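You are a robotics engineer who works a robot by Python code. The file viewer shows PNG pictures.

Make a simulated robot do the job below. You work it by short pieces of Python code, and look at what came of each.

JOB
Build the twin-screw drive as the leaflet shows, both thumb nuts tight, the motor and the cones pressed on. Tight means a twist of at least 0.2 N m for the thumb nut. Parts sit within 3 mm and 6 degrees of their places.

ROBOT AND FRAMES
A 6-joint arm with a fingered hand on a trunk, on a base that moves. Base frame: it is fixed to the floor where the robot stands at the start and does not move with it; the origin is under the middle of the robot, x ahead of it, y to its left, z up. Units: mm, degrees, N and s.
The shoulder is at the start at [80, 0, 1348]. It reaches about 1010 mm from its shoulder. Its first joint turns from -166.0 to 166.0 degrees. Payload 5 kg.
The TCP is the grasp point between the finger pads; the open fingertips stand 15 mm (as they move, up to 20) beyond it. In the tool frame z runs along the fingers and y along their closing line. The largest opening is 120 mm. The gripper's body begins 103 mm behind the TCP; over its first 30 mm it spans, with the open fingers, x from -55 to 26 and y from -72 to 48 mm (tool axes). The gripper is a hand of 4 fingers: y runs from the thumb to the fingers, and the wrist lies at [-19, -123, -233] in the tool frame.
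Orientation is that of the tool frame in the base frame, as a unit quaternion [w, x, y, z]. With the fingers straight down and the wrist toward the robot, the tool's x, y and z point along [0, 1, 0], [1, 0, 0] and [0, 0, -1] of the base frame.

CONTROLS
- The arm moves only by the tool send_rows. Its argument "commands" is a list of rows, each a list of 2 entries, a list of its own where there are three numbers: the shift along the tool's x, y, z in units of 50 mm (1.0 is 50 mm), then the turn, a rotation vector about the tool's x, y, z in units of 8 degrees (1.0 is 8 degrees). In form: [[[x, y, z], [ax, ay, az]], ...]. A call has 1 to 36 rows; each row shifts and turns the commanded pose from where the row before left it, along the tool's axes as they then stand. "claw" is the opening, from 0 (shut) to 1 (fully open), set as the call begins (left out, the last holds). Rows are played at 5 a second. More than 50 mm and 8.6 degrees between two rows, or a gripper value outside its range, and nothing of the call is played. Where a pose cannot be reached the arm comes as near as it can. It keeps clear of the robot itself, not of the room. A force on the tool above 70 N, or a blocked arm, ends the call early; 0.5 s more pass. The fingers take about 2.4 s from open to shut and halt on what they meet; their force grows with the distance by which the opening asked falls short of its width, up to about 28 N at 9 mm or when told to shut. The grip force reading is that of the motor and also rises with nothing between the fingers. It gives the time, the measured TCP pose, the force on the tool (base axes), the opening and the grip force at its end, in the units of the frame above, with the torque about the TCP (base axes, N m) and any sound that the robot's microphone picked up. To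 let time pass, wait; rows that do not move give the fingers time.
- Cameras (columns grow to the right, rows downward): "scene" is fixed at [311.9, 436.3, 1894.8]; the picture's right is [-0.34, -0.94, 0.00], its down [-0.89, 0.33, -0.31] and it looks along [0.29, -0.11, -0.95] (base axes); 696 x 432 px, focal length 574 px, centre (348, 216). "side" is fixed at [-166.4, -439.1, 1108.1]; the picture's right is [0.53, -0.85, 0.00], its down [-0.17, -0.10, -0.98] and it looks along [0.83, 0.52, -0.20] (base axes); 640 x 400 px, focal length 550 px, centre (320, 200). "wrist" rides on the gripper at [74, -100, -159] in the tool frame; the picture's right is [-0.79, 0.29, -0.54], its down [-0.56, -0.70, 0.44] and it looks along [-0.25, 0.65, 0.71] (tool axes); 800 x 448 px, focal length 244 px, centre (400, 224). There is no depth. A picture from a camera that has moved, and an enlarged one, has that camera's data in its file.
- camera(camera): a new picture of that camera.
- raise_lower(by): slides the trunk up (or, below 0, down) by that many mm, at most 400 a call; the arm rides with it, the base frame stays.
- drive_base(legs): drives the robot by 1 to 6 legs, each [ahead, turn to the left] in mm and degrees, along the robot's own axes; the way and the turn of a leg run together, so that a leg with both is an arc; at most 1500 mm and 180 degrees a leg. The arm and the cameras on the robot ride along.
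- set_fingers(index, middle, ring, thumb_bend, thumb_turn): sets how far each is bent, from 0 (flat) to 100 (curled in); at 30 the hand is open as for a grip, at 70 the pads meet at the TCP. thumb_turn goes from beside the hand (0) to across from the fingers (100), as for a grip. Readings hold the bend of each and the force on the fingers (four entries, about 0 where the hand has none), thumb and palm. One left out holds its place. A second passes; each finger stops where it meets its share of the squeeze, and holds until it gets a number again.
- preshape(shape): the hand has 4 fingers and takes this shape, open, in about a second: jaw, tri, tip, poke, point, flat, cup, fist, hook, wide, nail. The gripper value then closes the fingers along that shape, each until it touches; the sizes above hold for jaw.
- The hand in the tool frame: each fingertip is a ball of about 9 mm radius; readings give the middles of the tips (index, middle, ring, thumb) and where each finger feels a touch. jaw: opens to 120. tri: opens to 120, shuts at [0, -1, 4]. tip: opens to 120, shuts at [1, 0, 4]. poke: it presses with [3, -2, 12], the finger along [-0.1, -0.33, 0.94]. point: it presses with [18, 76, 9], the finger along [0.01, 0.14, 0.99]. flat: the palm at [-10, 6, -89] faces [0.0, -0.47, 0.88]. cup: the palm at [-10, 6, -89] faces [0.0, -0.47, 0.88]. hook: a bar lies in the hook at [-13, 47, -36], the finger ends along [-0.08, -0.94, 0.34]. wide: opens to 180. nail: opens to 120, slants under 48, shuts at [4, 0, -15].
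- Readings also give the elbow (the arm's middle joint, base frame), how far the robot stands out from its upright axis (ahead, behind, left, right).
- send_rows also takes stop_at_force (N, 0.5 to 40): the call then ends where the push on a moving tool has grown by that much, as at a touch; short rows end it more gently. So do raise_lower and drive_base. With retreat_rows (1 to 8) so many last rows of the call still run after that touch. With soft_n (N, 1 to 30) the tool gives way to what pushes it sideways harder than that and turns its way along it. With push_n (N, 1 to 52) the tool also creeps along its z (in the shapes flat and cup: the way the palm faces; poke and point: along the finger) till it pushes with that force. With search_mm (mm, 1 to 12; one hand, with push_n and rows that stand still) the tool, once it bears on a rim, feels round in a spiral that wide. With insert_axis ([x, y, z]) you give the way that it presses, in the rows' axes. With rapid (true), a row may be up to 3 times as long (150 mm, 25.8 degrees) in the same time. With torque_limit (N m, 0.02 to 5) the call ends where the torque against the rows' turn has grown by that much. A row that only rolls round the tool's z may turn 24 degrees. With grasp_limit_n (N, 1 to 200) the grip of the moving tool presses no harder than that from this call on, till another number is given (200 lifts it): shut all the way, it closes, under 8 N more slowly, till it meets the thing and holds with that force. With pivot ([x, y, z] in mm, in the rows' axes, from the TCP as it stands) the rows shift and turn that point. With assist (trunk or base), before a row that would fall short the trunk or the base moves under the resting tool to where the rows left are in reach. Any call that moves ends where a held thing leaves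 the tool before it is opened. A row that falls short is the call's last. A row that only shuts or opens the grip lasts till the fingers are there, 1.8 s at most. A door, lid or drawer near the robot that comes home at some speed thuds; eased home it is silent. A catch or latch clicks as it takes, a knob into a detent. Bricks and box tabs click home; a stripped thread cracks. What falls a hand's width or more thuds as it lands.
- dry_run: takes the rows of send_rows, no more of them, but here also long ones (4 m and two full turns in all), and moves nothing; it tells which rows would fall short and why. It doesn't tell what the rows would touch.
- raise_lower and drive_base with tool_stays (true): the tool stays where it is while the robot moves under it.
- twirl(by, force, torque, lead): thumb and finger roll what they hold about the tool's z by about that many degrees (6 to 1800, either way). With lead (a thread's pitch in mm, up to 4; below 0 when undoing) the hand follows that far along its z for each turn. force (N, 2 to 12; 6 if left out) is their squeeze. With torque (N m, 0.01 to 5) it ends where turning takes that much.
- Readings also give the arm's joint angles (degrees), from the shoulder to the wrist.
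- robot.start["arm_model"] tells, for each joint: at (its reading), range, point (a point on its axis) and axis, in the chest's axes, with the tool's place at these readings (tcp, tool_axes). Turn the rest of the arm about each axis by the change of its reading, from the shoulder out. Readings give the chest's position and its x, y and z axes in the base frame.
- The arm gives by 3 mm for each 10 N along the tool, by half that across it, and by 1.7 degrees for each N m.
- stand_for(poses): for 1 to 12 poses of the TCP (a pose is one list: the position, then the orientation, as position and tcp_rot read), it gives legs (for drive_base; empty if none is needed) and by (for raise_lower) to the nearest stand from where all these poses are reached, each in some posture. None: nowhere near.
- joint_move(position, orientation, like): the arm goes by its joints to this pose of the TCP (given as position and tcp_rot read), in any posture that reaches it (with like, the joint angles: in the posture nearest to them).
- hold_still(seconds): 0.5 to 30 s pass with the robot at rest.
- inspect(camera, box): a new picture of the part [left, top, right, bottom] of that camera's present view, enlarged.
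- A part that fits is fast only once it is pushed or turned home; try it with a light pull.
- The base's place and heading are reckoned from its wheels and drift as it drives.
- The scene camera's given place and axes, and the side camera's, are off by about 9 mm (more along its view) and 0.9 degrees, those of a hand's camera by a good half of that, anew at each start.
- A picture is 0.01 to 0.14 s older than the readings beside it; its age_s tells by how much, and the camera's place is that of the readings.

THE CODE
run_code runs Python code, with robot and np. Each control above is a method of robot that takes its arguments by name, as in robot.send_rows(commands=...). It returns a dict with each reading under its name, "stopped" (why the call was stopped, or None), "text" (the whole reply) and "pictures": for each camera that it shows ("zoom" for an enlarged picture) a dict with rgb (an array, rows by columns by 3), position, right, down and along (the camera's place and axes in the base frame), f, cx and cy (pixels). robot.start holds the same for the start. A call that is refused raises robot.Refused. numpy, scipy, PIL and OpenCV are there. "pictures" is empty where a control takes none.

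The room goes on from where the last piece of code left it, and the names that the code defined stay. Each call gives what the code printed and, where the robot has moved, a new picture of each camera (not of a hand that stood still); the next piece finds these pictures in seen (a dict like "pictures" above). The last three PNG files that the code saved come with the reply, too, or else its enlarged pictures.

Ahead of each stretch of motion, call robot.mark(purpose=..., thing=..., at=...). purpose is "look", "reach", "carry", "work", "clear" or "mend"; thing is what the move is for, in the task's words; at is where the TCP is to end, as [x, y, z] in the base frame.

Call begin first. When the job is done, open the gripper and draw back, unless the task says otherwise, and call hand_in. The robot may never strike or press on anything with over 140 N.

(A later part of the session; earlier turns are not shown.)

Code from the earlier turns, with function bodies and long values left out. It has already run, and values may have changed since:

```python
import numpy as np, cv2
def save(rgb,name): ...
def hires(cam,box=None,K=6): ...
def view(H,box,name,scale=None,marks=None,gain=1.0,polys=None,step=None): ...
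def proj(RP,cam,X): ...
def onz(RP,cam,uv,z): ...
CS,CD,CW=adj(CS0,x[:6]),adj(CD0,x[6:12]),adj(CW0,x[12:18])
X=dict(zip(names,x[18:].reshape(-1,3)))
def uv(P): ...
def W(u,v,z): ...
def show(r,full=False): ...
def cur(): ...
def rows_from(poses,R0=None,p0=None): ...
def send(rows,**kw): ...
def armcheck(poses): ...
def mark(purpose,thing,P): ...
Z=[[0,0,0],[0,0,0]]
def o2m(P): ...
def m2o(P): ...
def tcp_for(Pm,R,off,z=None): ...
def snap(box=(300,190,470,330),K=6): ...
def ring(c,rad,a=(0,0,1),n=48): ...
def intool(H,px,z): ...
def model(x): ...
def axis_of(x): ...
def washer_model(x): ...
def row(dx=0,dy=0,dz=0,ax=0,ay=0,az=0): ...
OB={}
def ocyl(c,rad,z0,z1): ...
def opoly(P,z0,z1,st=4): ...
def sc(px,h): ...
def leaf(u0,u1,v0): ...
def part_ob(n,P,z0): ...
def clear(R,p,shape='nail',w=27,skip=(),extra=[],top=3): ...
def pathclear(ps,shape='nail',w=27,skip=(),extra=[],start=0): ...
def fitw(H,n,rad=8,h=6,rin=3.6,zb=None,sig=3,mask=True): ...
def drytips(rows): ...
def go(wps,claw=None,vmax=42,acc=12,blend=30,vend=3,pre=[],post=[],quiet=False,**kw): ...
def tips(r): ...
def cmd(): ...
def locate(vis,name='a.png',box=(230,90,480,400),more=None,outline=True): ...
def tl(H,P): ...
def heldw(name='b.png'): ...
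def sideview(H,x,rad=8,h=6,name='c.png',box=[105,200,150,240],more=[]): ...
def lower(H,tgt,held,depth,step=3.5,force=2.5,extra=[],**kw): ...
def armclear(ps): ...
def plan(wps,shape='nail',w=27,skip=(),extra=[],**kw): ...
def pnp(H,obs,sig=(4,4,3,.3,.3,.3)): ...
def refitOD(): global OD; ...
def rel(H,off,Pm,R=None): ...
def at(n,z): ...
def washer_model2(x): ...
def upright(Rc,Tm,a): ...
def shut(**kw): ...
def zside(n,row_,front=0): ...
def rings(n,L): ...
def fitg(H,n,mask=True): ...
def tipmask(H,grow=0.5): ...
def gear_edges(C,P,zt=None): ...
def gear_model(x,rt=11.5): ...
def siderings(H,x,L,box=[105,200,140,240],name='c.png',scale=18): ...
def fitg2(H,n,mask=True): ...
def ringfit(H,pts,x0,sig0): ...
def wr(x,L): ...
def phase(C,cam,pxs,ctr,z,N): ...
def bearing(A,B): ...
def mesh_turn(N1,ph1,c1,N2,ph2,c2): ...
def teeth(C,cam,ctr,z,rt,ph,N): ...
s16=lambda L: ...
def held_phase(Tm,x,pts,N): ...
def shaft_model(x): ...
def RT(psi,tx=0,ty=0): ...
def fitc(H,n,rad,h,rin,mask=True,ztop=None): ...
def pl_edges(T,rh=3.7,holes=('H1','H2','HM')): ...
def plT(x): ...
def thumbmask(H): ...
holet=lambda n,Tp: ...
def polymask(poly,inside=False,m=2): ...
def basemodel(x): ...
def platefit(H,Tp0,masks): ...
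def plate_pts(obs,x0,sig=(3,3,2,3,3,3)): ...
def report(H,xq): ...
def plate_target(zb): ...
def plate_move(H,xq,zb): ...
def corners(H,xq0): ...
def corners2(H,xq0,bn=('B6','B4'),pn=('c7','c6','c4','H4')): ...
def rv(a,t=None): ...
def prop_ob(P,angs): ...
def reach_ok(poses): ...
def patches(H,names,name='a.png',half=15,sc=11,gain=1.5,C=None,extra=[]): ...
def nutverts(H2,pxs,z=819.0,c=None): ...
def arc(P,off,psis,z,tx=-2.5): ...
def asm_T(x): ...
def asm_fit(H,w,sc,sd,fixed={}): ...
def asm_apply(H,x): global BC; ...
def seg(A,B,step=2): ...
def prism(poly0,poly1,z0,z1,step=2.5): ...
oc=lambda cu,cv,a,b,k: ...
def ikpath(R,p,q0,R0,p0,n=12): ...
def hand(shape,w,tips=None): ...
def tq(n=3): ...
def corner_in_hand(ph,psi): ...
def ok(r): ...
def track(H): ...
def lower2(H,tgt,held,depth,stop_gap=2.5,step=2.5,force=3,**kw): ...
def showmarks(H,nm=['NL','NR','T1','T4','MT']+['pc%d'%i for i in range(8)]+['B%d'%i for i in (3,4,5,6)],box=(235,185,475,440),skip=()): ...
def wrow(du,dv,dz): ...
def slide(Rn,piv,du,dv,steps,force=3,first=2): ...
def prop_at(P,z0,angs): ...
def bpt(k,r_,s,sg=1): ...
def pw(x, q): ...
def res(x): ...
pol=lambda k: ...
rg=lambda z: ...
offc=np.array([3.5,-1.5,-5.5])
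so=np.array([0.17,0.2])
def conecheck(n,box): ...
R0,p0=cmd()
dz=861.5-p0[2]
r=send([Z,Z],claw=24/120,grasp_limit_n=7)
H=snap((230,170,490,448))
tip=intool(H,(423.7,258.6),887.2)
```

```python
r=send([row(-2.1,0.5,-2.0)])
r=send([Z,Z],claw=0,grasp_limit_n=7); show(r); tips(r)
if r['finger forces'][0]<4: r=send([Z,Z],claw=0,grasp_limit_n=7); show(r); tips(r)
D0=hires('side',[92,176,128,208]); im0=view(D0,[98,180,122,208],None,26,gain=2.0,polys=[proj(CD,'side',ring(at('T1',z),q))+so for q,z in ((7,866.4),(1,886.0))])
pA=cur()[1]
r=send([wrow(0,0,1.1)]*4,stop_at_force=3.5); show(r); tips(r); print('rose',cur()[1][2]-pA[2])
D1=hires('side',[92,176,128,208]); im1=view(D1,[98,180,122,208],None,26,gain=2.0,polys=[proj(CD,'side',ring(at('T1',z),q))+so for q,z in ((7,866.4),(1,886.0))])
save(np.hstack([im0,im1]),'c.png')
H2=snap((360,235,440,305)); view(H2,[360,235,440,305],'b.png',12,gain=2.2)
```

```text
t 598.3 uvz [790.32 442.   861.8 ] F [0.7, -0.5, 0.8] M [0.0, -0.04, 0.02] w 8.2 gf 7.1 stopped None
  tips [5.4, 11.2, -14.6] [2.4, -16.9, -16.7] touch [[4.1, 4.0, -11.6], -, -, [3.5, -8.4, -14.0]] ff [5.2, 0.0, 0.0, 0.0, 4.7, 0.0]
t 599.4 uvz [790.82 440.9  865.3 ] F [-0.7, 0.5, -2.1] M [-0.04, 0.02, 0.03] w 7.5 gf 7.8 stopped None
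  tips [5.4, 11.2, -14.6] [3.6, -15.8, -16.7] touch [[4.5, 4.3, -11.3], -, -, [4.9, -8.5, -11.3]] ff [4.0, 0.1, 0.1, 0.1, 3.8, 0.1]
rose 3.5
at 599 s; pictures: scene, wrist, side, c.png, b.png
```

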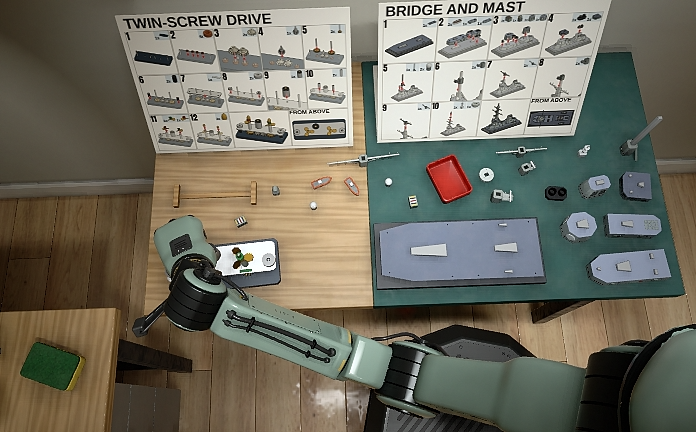

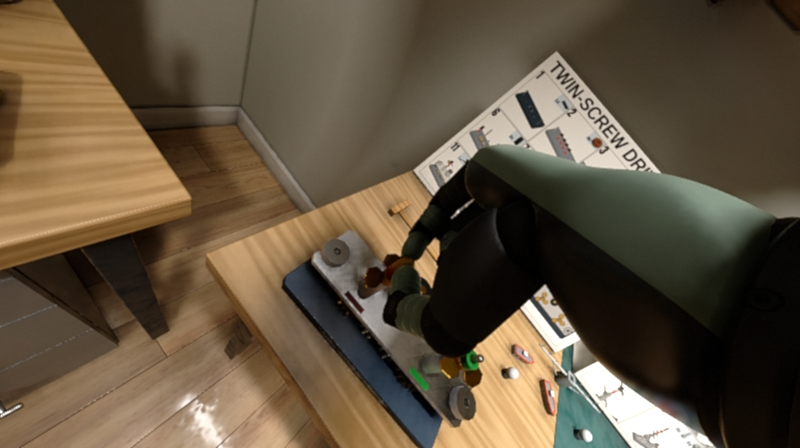

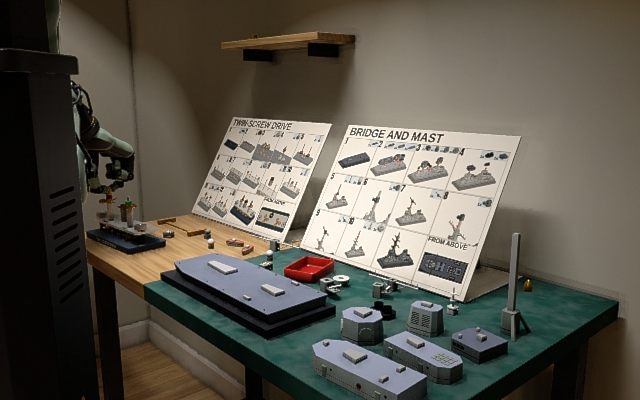

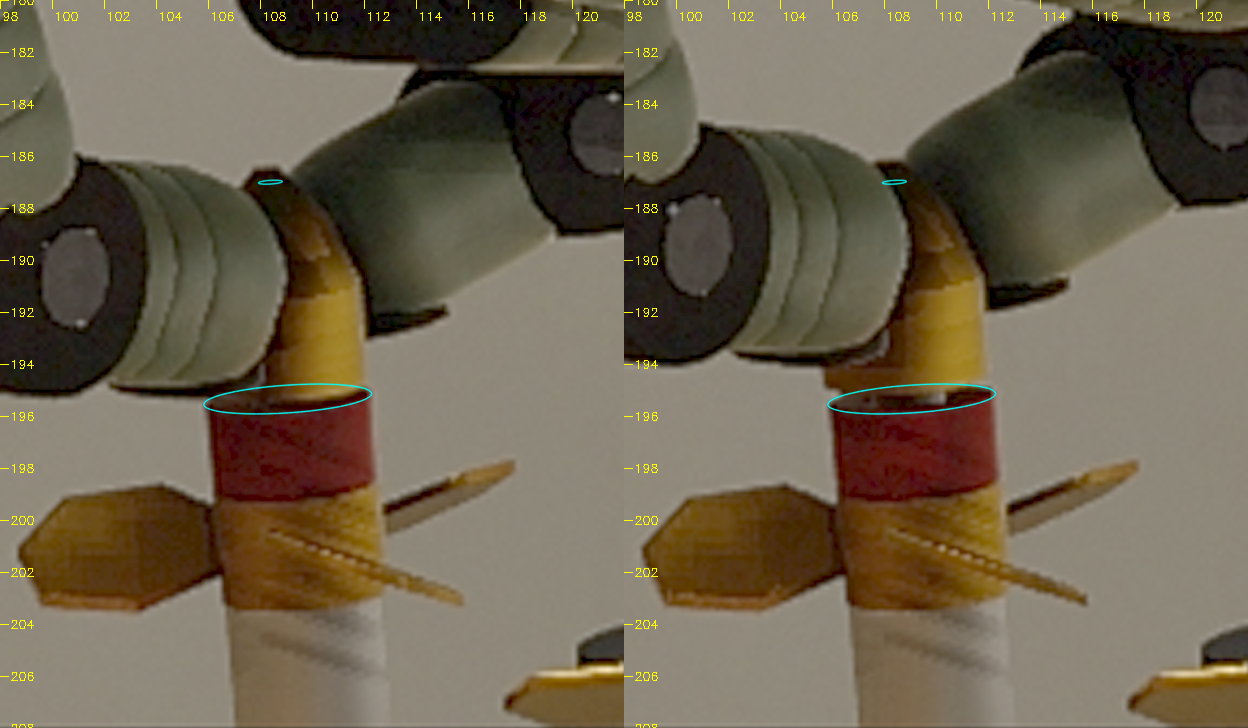

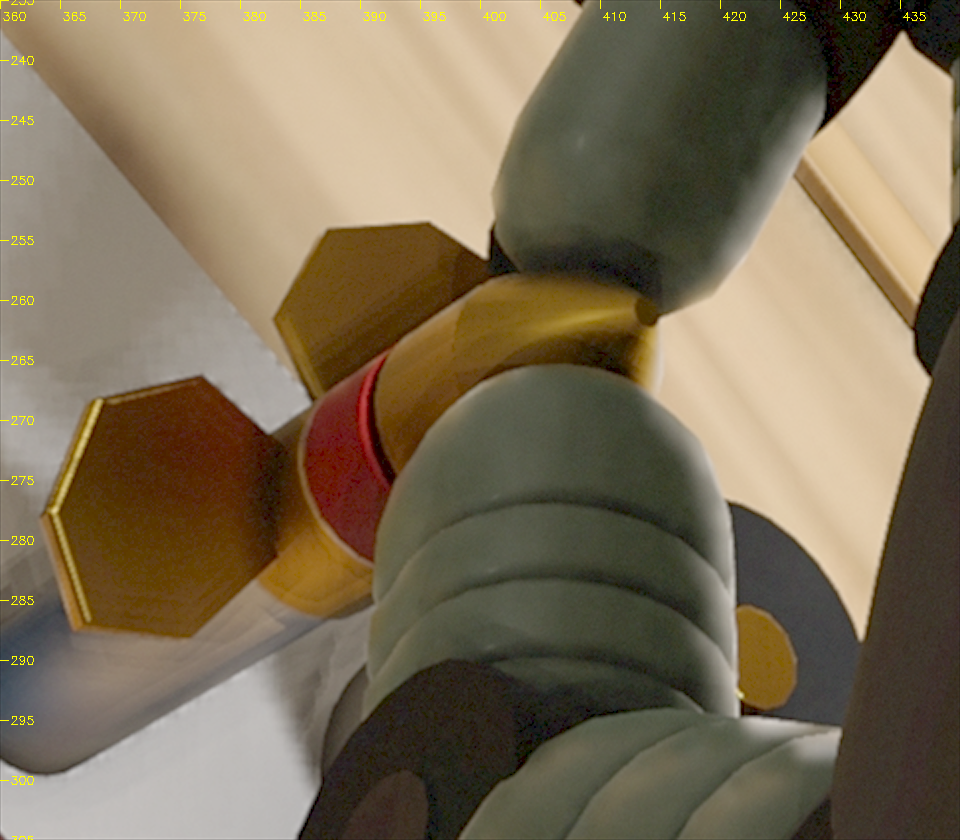

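```python
r=robot.hold_still(seconds=1.0); print(r['ft_force'],r.get('mean force'),r['finger forces'])
b=[102,183,116,201]
D2=hires('side',b)
save(np.hstack([view(D0,b,None,44,gain=2.6),view(D2,b,None,44,gain=2.6)]),'c.png')
```

```text
[-0.7, 0.3, -1.8] [0.16, 0.09, -2.41] [4.0, 0.0, 0.1, 0.0, 3.9, 0.0]
at 600 s; pictures: scene, wrist, side, c.png
```

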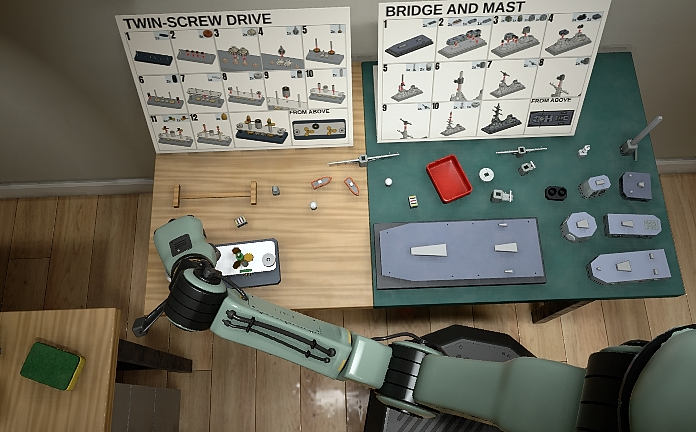

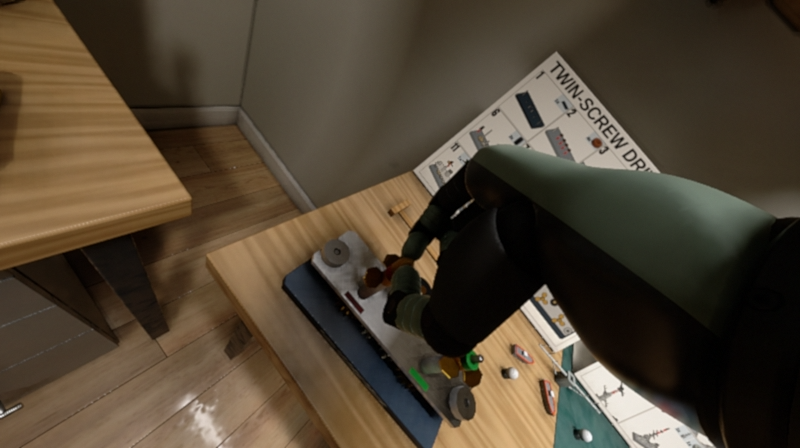

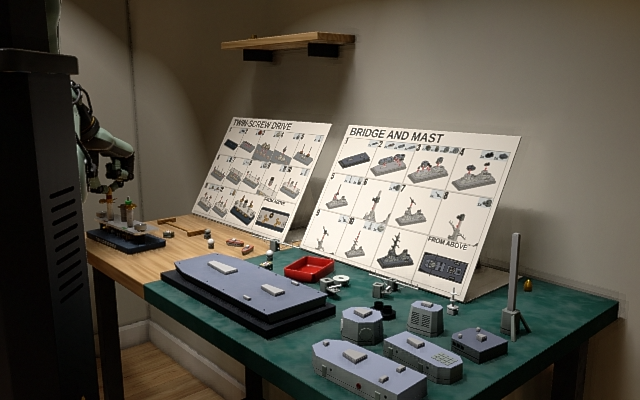

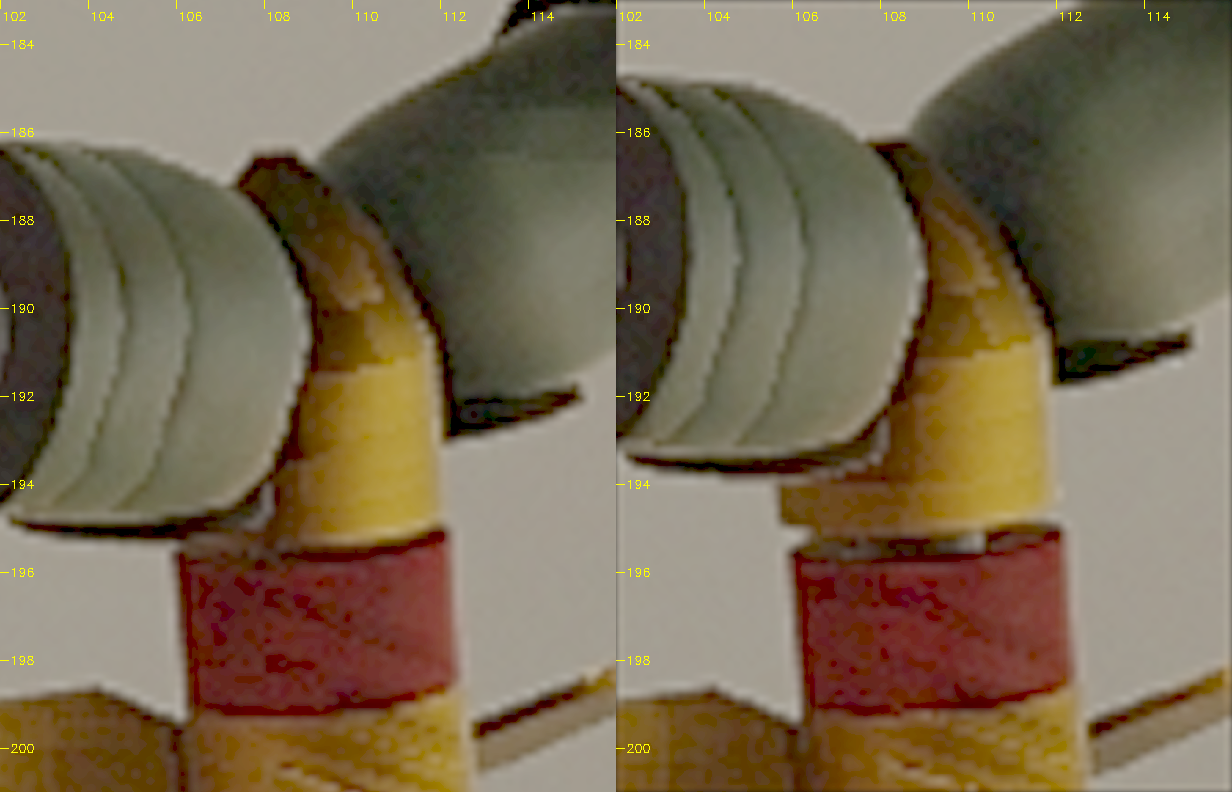

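```python
mark('work','cone',cur()[1]-[0,0,4])
r=send([wrow(0,0,-2.0)]*8,stop_at_force=13); show(r); tips(r); print(r['text'][-200:])
conecheck('T1',[92,176,128,208])
```

```text
t 602.5 uvz [792.24 442.76 864.  ] F [0.8, -0.4, 1.4] M [0.02, -0.01, 0.0] w 7.6 gf 7.0 stopped stopped in row 8: the force on the tool changed by as much as was asked; the commanded pose now lies on the row's line, as far along as the tool got
  tips [5.3, 10.2, -15.0] [2.6, -16.2, -17.7] touch [[3.9, 3.5, -11.7], -, -, [3.2, -9.5, -12.9]] ff [5.9, 0.0, 0.0, 0.0, 5.8, 0.0]
[-0.4992, 0.8665, 0.0001], [-0.0003, -0.0003, 1.0]]
stopped in row 8: the force on the tool changed by as much as was asked; the commanded pose now lies on the row's line, as far along as the tool got
at 603 s; pictures: scene, wrist, side, c.png, b.png
```

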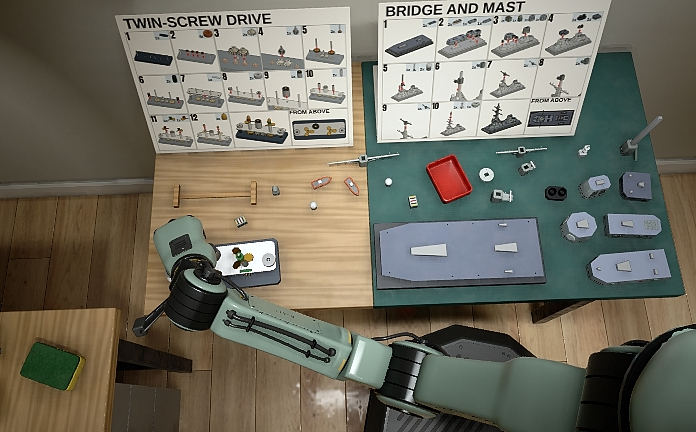

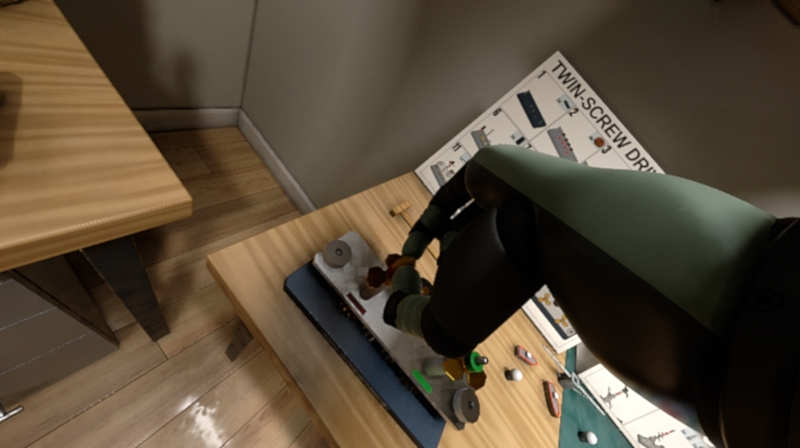

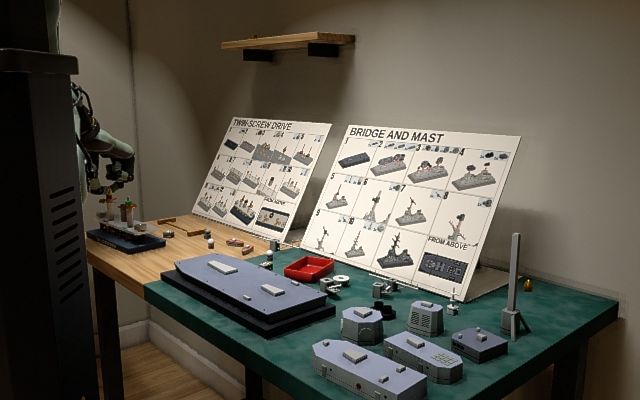

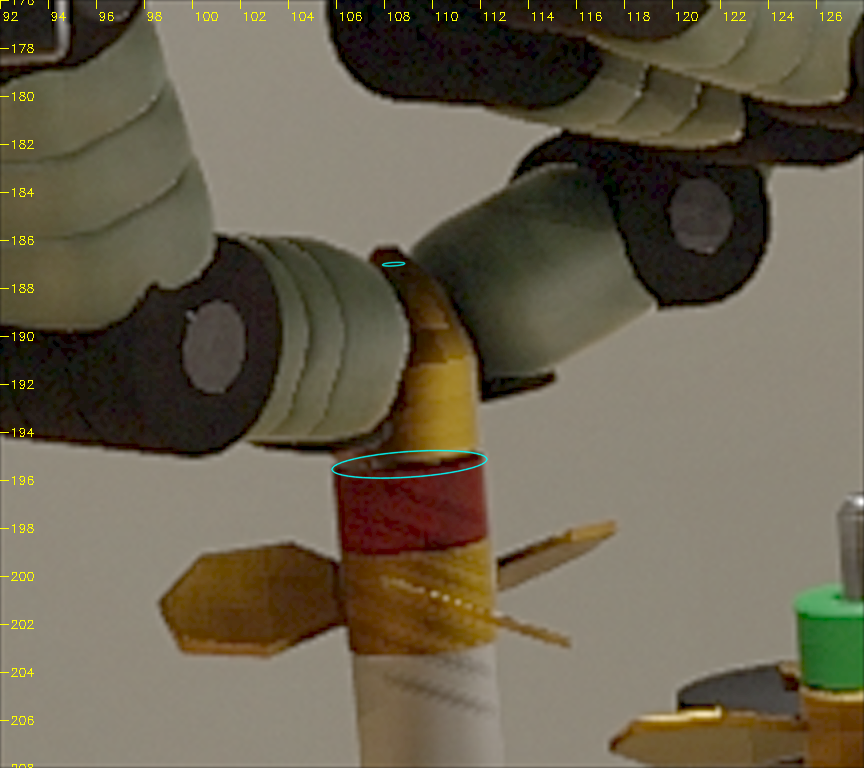

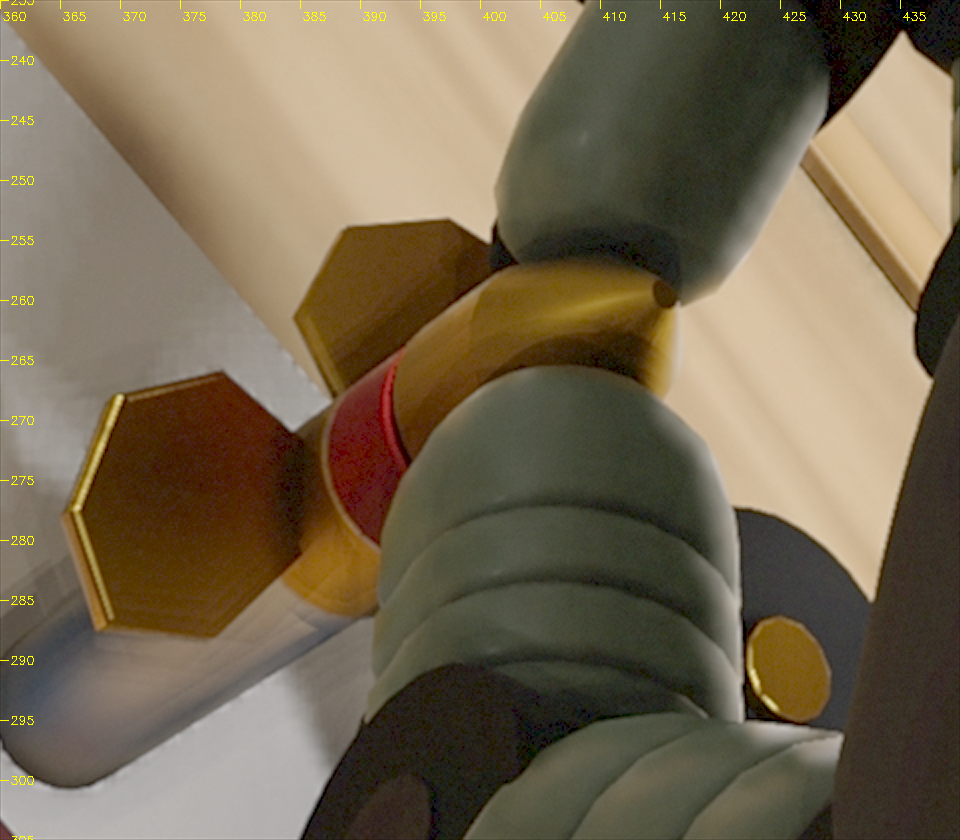

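```python
OB['coneA']=part_ob('coneA',X['P1'],867)
for psi in (-60,-50,-40,-30,-25,-20,-10,0,10):
  for ty in (0,8):
    R=RT(psi,-3.5,ty); p=tcp_for(at('coneB',760.7),R,offc)
    ac=armcheck([(R,p)])
    print(psi,ty,clear(R,p,'nail',25,skip=('coneB',),top=3),round(ac['margin']),round(ac['err'],1),armclear([(R,p)]))
b=[490,215,580,330]; D=hires('side',b); view(D,b,'a.png',8,gain=1.8)
b=[565,45,680,175]; S=hires('scene',b); view(S,b,'b.png',7,gain=1.6,marks=proj(CS,'scene',np.array([X['coneB']])))
```

```text
-60 0 [(-42.5, 'leafR', 15), (36.0, 'wall', 4), (114.6, 'antenna', 12)] 38 0.0 (8.7, 'leafR', [-29.0, 847.0, 755.0])
-60 8 [(-37.7, 'leafR', 15), (42.0, 'wall', 5), (97.0, 'mast', 15)] 46 0.0 (28.7, 'leafR', [-28.0, 848.0, 755.0])
-50 0 [(-41.8, 'leafR', 15), (29.1, 'wall', 4), (110.7, 'antenna', 12)] 44 0.0 (23.3, 'leafR', [-29.0, 848.0, 755.0])
-50 8 [(-25.2, 'leafR', 15), (34.4, 'wall', 4), (84.7, 'mast', 15)] 49 0.0 (40.8, 'leafR', [-29.0, 848.0, 755.0])
-40 0 [(-30.7, 'leafR', 15), (23.2, 'wall', 4), (93.8, 'mast', 15)] 47 0.0 (35.3, 'leafR', [-29.0, 848.0, 755.0])
-40 8 [(-14.7, 'leafR', 17), (27.7, 'wall', 4), (70.3, 'mast', 16)] 50 0.0 (49.4, 'leafR', [-29.0, 849.0, 755.0])
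-30 0 [(-18.8, 'leafR', 15), (18.6, 'wall', 4), (77.0, 'mast', 16)] 48 0.0 (44.1, 'leafR', [-29.0, 849.0, 755.0])
-30 8 [(-1.4, 'leafR', 14), (22.0, 'wall', 4), (49.2, 'mast', 16)] 48 0.0 (55.6, 'leafR', [-29.0, 849.0, 755.0])
-25 0 [(-12.9, 'leafR', 15), (16.6, 'wall', 4), (67.0, 'mast', 16)] 48 0.0 (47.2, 'leafR', [-29.0, 849.0, 755.0])
-25 8 [(3.0, 'leafR', 14), (19.5, 'wall', 4), (39.7, 'mast', 16)] 46 0.0 (49.3, 'mast', [-29.0, 850.0, 755.0])
-20 0 [(-7.0, 'leafR', 15), (15.2, 'wall', 4), (57.4, 'mast', 16)] 47 0.0 (50.2, 'leafR', [-29.0, 850.0, 755.0])
-20 8 [(8.1, 'leafR', 14), (17.6, 'wall', 4), (31.1, 'mast', 16)] 44 0.0 (40.8, 'mast', [-29.0, 850.0, 755.0])
-10 0 [(2.9, 'leafR', 14), (13.2, 'wall', 4), (40.4, 'mast', 16)] 43 0.0 (50.2, 'mast', [-29.0, 850.0, 755.0])
-10 8 [(14.3, 'wall', 4), (18.6, 'mast', 16), (19.1, 'leafR', 14)] 37 0.0 (28.4, 'mast', [-28.0, 850.0, 755.0])
0 0 [(12.9, 'wall', 4), (13.1, 'leafR', 14), (28.3, 'mast', 16)] 37 0.0 (38.1, 'mast', [-29.0, 851.0, 755.0])
0 8 [(12.7, 'wall', 4), (14.8, 'mast', 16), (28.0, 'leafR', 1)] 24 0.0 (24.4, 'mast', [-28.0, 851.0, 755.0])
10 0 [(13.7, 'wall', 4), (23.4, 'leafR', 4), (23.5, 'mast', 16)] 25 0.0 (32.9, 'mast', [-29.0, 852.0, 755.0])
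10 8 [(12.5, 'wall', 4), (20.3, 'mast', 16), (25.2, 'leafR', 3)] 0 11.8 (30.0, 'mast', [-28.0, 851.0, 755.0])
at 603 s; pictures: a.png, b.png
```

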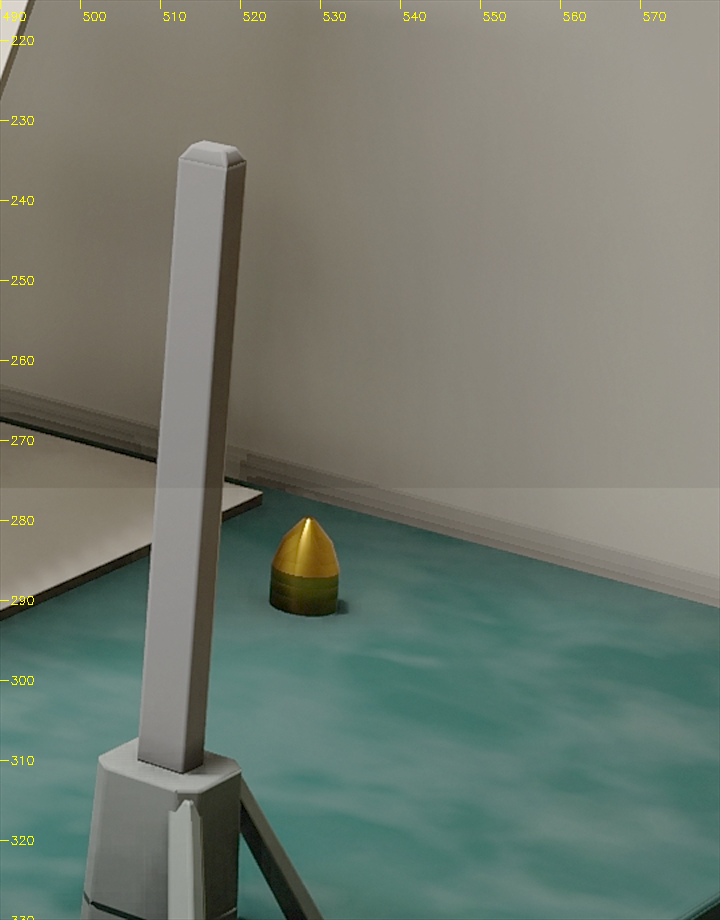

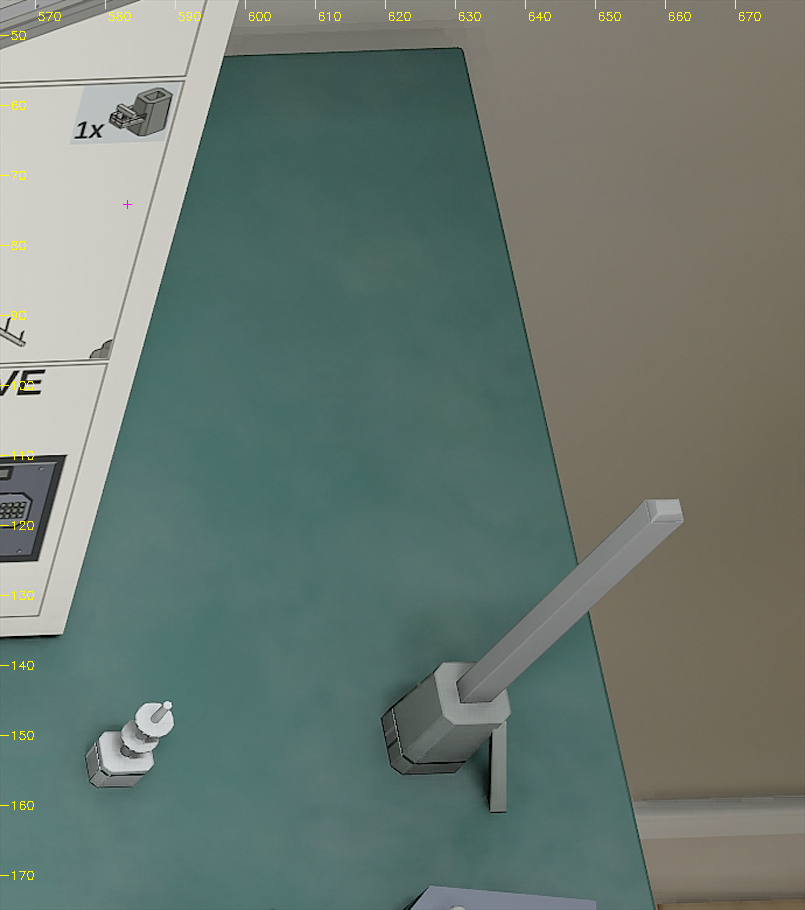

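```python
for i,c in enumerate(hand('nail',23)): print(i,c)
Lf=np.array([uv(p) for p in OB['leafR']]); print(Lf.min(0),Lf.max(0)); 
for z in (770,850,900,950,1000):
    m=np.abs(Lf[:,2]-z)<5; print(z,Lf[m].min(0),Lf[m].max(0))
Wl=np.array([uv(p) for p in OB['wall']]); print(Wl.min(0),Wl.max(0))
out=[]
for psi in (-5,0,5,10,15,20,25,30):
  for ty in (-8,-4,0,4):
    R=RT(psi,-4,ty); p=tcp_for(at('coneB',760.7),R,offc); ac=armcheck([(R,p),(R,p+[0,0,80])])
    c=clear(R,p,'nail',23,skip=('coneB',),top=3); c2=clear(R,p+[0,0,60],'nail',23,skip=('coneB',),top=1)
    if c[0][0]>10: print(psi,ty,c,c2,round(ac['margin']),round(ac['err'],1),ac['q'],armclear([(R,p)])[:2])
```

```text
0 (array([  3. , -21. , -16.2]), array([  3. , -48. , -20.2]), 10.3)
1 (array([  3. , -48. , -20.2]), array([  2., -50., -64.]), 12)
2 (array([  2., -50., -64.]), array([   0.,  -48., -120.]), 17)
3 (array([  3.5,  21. , -14.3]), array([  3.5,  40. , -23.3]), 9.7)
4 (array([  3.5,  40. , -23.3]), array([  5.,  50., -52.]), 11)
5 (array([  5.,  50., -52.]), array([   5.,   35., -105.]), 11.5)
6 (array([-11.,   6., -37.]), array([-11.,  39., -40.]), 11)
7 (array([-11.5,  -4. , -55. ]), array([-11.,   6., -37.]), 10.5)
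8 (array([-11.,  39., -40.]), array([ -13.,   35., -100.]), 11.5)
9 (array([-34.,   3., -46.]), array([-34.,  36., -44.]), 11.5)
10 (array([-34. ,  -7.5, -66. ]), array([-34.,   3., -46.]), 10.5)
11 (array([-34.,  36., -44.]), array([ -36.,   30., -100.]), 12)
12 (array([ -40.,   31., -113.]), array([ -40.,  -58., -135.]), 19)
13 (array([ -15.,   31., -113.]), array([ -15.,  -58., -135.]), 19)
14 (array([   9.,   31., -113.]), array([   9.,  -58., -135.]), 19)
15 (array([ -19.,  -50., -150.]), array([ -19., -123., -233.]), 44)
16 (array([ -19., -123., -233.]), array([ -19. , -123. , -233.1]), 62)
17 (array([  77., -107., -166.]), array([  77. , -107. , -166.1]), 19)
18 (array([  77., -107., -166.]), array([  10.,  -90., -195.]), 11)
[ 16.  707.  763.3] [ 437.   903.  1025.1]
770 [ 16.  707.  765.3] [436.   712.   773.96]
850 [ 16.   754.5  847.57] [436.  757.  851.9]
900 [ 16.  782.  895.2] [436.   787.   903.86]
950 [ 16.   812.   947.16] [436.   814.5  951.49]
1000 [ 16.   842.   999.12] [ 436.    844.5  1003.45]
[-250.  922.  760.] [ 146.  922. 1096.]
-5 4 [(14.0, 'wall', 5), (16.0, 'leafR', 14), (22.5, 'mast', 16)] [(14.0, 'wall', 5)] 37 0.0 [ 75.  39.  58.  20. -60. -26.] (32.3, 'mast')
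0 0 [(13.0, 'leafR', 14), (13.8, 'wall', 5), (26.6, 'mast', 16)] [(12.4, 'leafR', 14)] 37 0.0 [ 75.  39.  58.  20. -61. -32.] (36.4, 'mast')
0 4 [(13.7, 'wall', 5), (19.0, 'mast', 16), (21.6, 'leafR', 14)] [(13.7, 'wall', 5)] 32 0.0 [ 76.  41.  55.  24. -61. -33.] (28.8, 'mast')
5 0 [(14.0, 'wall', 5), (18.6, 'leafR', 14), (23.0, 'mast', 16)] [(14.0, 'wall', 5)] 33 0.0 [ 76.  41.  55.  24. -62. -38.] (32.7, 'mast')
5 4 [(13.8, 'wall', 5), (18.0, 'mast', 16), (26.6, 'leafR', 3)] [(13.8, 'wall', 5)] 25 0.0 [ 77.  43.  51.  28. -62. -39.] (27.5, 'mast')
10 -4 [(15.4, 'wall', 5), (15.6, 'leafR', 14), (25.4, 'mast', 16)] [(10.4, 'leafR', 14)] 34 0.0 [ 75.  41.  55.  24. -62. -45.] (35.2, 'mast')
10 0 [(14.7, 'wall', 5), (21.5, 'mast', 16), (23.8, 'leafR', 4)] [(14.7, 'wall', 5)] 26 0.0 [ 76.  43.  51.  28. -63. -45.] (31.0, 'mast')
10 4 [(14.1, 'wall', 5), (19.4, 'mast', 16), (24.8, 'leafR', 3)] [(14.1, 'wall', 5)] 13 1.9 [ 77.  45.  47.  31. -63. -46.] (29.2, 'mast')
15 -8 [(10.9, 'leafR', 15), (17.5, 'wall', 5), (26.3, 'mast', 16)] [(5.3, 'leafR', 14)] 35 0.0 [ 75.  40.  56.  25. -62. -51.] (36.2, 'mast')
15 -4 [(16.6, 'wall', 5), (19.7, 'leafR', 4), (23.4, 'mast', 16)] [(13.2, 'leafR', 14)] 27 0.0 [ 76.  42.  52.  28. -63. -51.] (32.9, 'mast')
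15 0 [(15.8, 'wall', 5), (20.9, 'leafR', 4), (22.3, 'mast', 16)] [(15.8, 'wall', 5)] -25 0.6 [ 77.  77. -23.  55. -35. -86.] (31.9, 'mast')
15 4 [(14.8, 'wall', 5), (22.0, 'leafR', 4), (22.6, 'mast', 16)] [(14.8, 'wall', 5)] -19 10.5 [ 78.  74. -17.  52. -40. -80.] (32.1, 'mast')
20 -8 [(15.8, 'leafR', 15), (17.8, 'wall', 11), (23.7, 'mast', 16)] [(7.8, 'leafR', 14)] 30 0.0 [ 76.  42.  53.  28. -63. -57.] (33.4, 'mast')
20 -4 [(16.8, 'wall', 11), (17.1, 'leafR', 4), (23.6, 'mast', 16)] [(15.6, 'leafR', 14)] 15 0.0 [ 77.  44.  48.  31. -64. -58.] (33.3, 'mast')
20 0 [(15.7, 'wall', 11), (18.2, 'leafR', 4), (25.2, 'mast', 16)] [(15.7, 'wall', 11)] -20 9.2 [ 78.  75. -18.  52. -40. -86.] (34.5, 'mast')
20 4 [(13.3, 'wall', 12), (19.2, 'leafR', 4), (27.3, 'mast', 16)] [(13.3, 'wall', 12)] -12 17.9 [ 79.  71. -10.  49. -47. -80.] (35.9, 'mast')
25 -8 [(13.7, 'leafR', 4), (16.4, 'wall', 11), (23.3, 'mast', 16)] [(9.9, 'leafR', 14)] 20 0.0 [ 77.  44.  49.  31. -65. -64.] (32.8, 'mast')
25 -4 [(14.8, 'leafR', 4), (15.3, 'wall', 11), (26.0, 'mast', 16)] [(15.3, 'wall', 11)] 12 11.6 [ 77.  47.  43.  34. -65. -64.] (34.9, 'mast')
25 0 [(13.3, 'wall', 12), (15.8, 'leafR', 4), (29.3, 'mast', 16)] [(13.3, 'wall', 12)] -14 16.4 [ 78.  72. -12.  49. -46. -86.] (38.0, 'mast')
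30 -8 [(11.8, 'leafR', 4), (15.5, 'wall', 11), (25.1, 'mast', 16)] [(11.7, 'leafR', 14)] -23 3.6 [  77.   76.  -21.   54.  -39. -102.] (33.4, 'mast')
30 -4 [(12.6, 'leafR', 4), (13.9, 'wall', 11), (29.7, 'mast', 16)] [(13.9, 'wall', 11)] -15 14.9 [ 78.  73. -13.  50. -46. -94.] (38.4, 'mast')
30 0 [(10.8, 'wall', 12), (13.5, 'leafR', 4), (35.1, 'mast', 16)] [(10.8, 'wall', 12)] -4 24.2 [ 79.  68.  -2.  46. -54. -85.] (42.0, 'mast')
at 603 s; pictures: none, as the robot has not moved
```

```python
Rb=RT(3,-4,2); pb=tcp_for(at('coneB',760.7),Rb,offc); print(uv(pb))
R0,p0=cmd()
wps=[(R0,p0+[0,0,42]),(RT(22,-3.5,0),m2o(W(700,470,915))),(RT(10,-4,1),m2o(W(400,580,925))),(Rb,m2o(W(40,680,945))),(Rb,m2o(W(-38,745,935))),(Rb,m2o(W(-36,835,860))),(Rb,pb+[0,0,55]),(Rb,pb+[0,0,27])]
ps=plan(wps,'nail',24,skip=('coneA','shA','red'),vmax=45,acc=11)
print(robot.dry_run(commands=rows_from(ps+[(Rb,pb-[0,0,3])],R0,p0))['text'][:400])
```

```text
[-28.58 851.18 755.2 ]
plan 30 {'margin': np.float64(13.3), 'elbow_z': 942, 'err': np.float64(0.0), 'q': array([ 76.,  42.,  43.,  27., -53., -41.])} 
  [(13.4, 'coneB', 0, [-29.0, 851.0, 782.0]), (13.7, 'wall', 5, [-29.0, 851.0, 782.0]), (19.5, 'leafR', 14, [-29.0, 851.0, 796.0]), (32.4, 'slA', 0, [792.0, 443.0, 875.0])] 
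  arm (53.9, 'mast', [-29.0, 851.0, 782.0])
every row is in reach
fingertips at the last pose, as now bent (base frame): [[814.0, -280.0, 768.0], [792.0, -293.0, 820.0], [783.0, -313.0, 827.0], [787.0, -275.0, 769.0]]
at 603 s; pictures: scene, wrist, side
```

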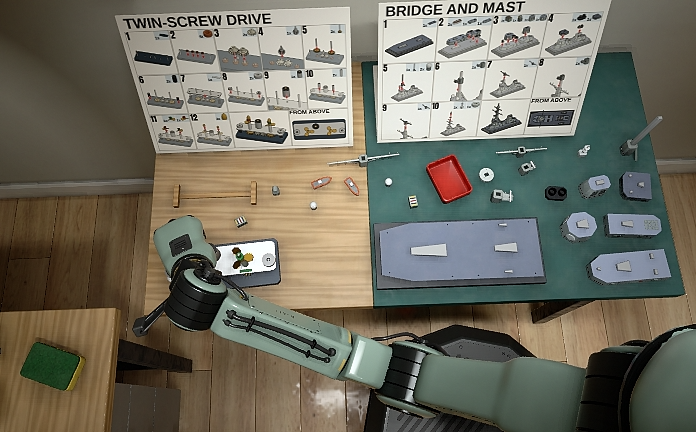

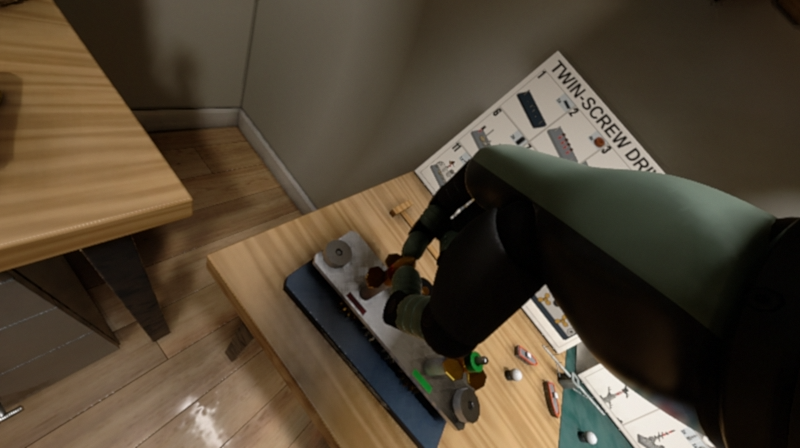

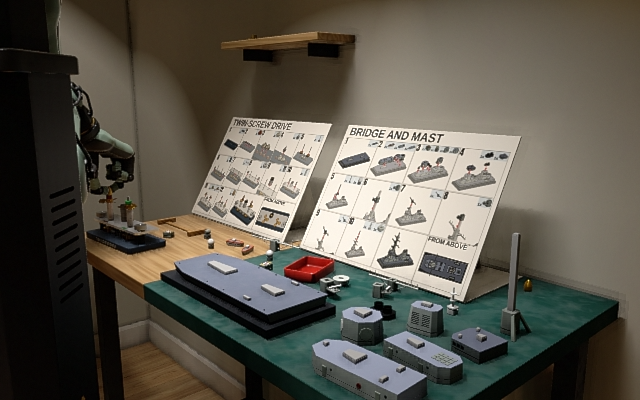

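```python
mark('clear','cone',p0+[0,0,30])
r=go([(R0,p0+[0,0,32])],claw=23.5/120,pre=[Z,Z,Z],vend=14,acc=8)
R0,p0=cmd()
wps=[(R0,p0+[0,0,10])]+wps[1:]
ps=plan(wps,'nail',24,vmax=45,acc=10)
mark('reach','cone',pb)
r=go(wps,vmax=45,acc=10); tips(r)
H=snap((340,190,460,310)); view(H,[340,190,460,310],'a.png',8,gain=1.8,polys=[proj(H['C'],'wrist',ring(at('coneB',z),q)) for q,z in ((7,760.7),(7,769.2),(1,780.3))])
D=hires('side',[470,170,590,330]); view(D,[470,170,590,330],'b.png',6,gain=2.0)
b=[160,225,290,300]; S=hires('scene',b); view(S,b,'c.png',10,polys=[proj(CS,'scene',np.array([X['pc%d'%i] for i in list(range(8))+[0]]))])
```

```text
t 605.0 uvz [790.3  441.59 892.6 ] F [0.3, -0.7, -1.2] M [-0.02, -0.01, -0.01] w 24.1 gf 0.0 stopped None
  rows 6 err [-0.66 -0.54 -1.27] [ 0.1  -0.24 -0.05] {'margin': np.float64(26.5), 'elbow_z': 982, 'err': np.float64(0.0), 'q': array([-23.,  22.,  97., -27., -88.,  38.])}
plan 30 {'margin': np.float64(13.3), 'elbow_z': 942, 'err': np.float64(0.0), 'q': array([ 76.,  42.,  43.,  28., -53., -42.])} 
  [(13.4, 'coneB', 0, [-29.0, 851.0, 782.0]), (13.7, 'wall', 5, [-29.0, 851.0, 782.0]), (19.5, 'leafR', 14, [-29.0, 851.0, 795.0]), (23.3, 'coneA', 0, [788.0, 443.0, 902.0])] 
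  arm (53.9, 'mast', [-29.0, 851.0, 782.0])
t 611.3 uvz [-29.27 852.09 782.4 ] F [0.4, 0.2, 0.7] M [0.0, -0.01, 0.01] w 24.1 gf 0.1 stopped None
  rows 30 err [ 0.67 -0.94  0.2 ] [ 0.14 -0.01 -0.01] {'margin': np.float64(13.3), 'elbow_z': 942, 'err': np.float64(0.0), 'q': array([ 76.,  42.,  43.,  28., -53., -42.])}
  tips [3.9, 21.0, -15.0] [3.6, -22.2, -15.7] touch None ff [0.0, 0.1, 0.0, 0.0, 0.1, 0.0]
at 611 s; pictures: scene, wrist, side, a.png, b.png, c.png
```

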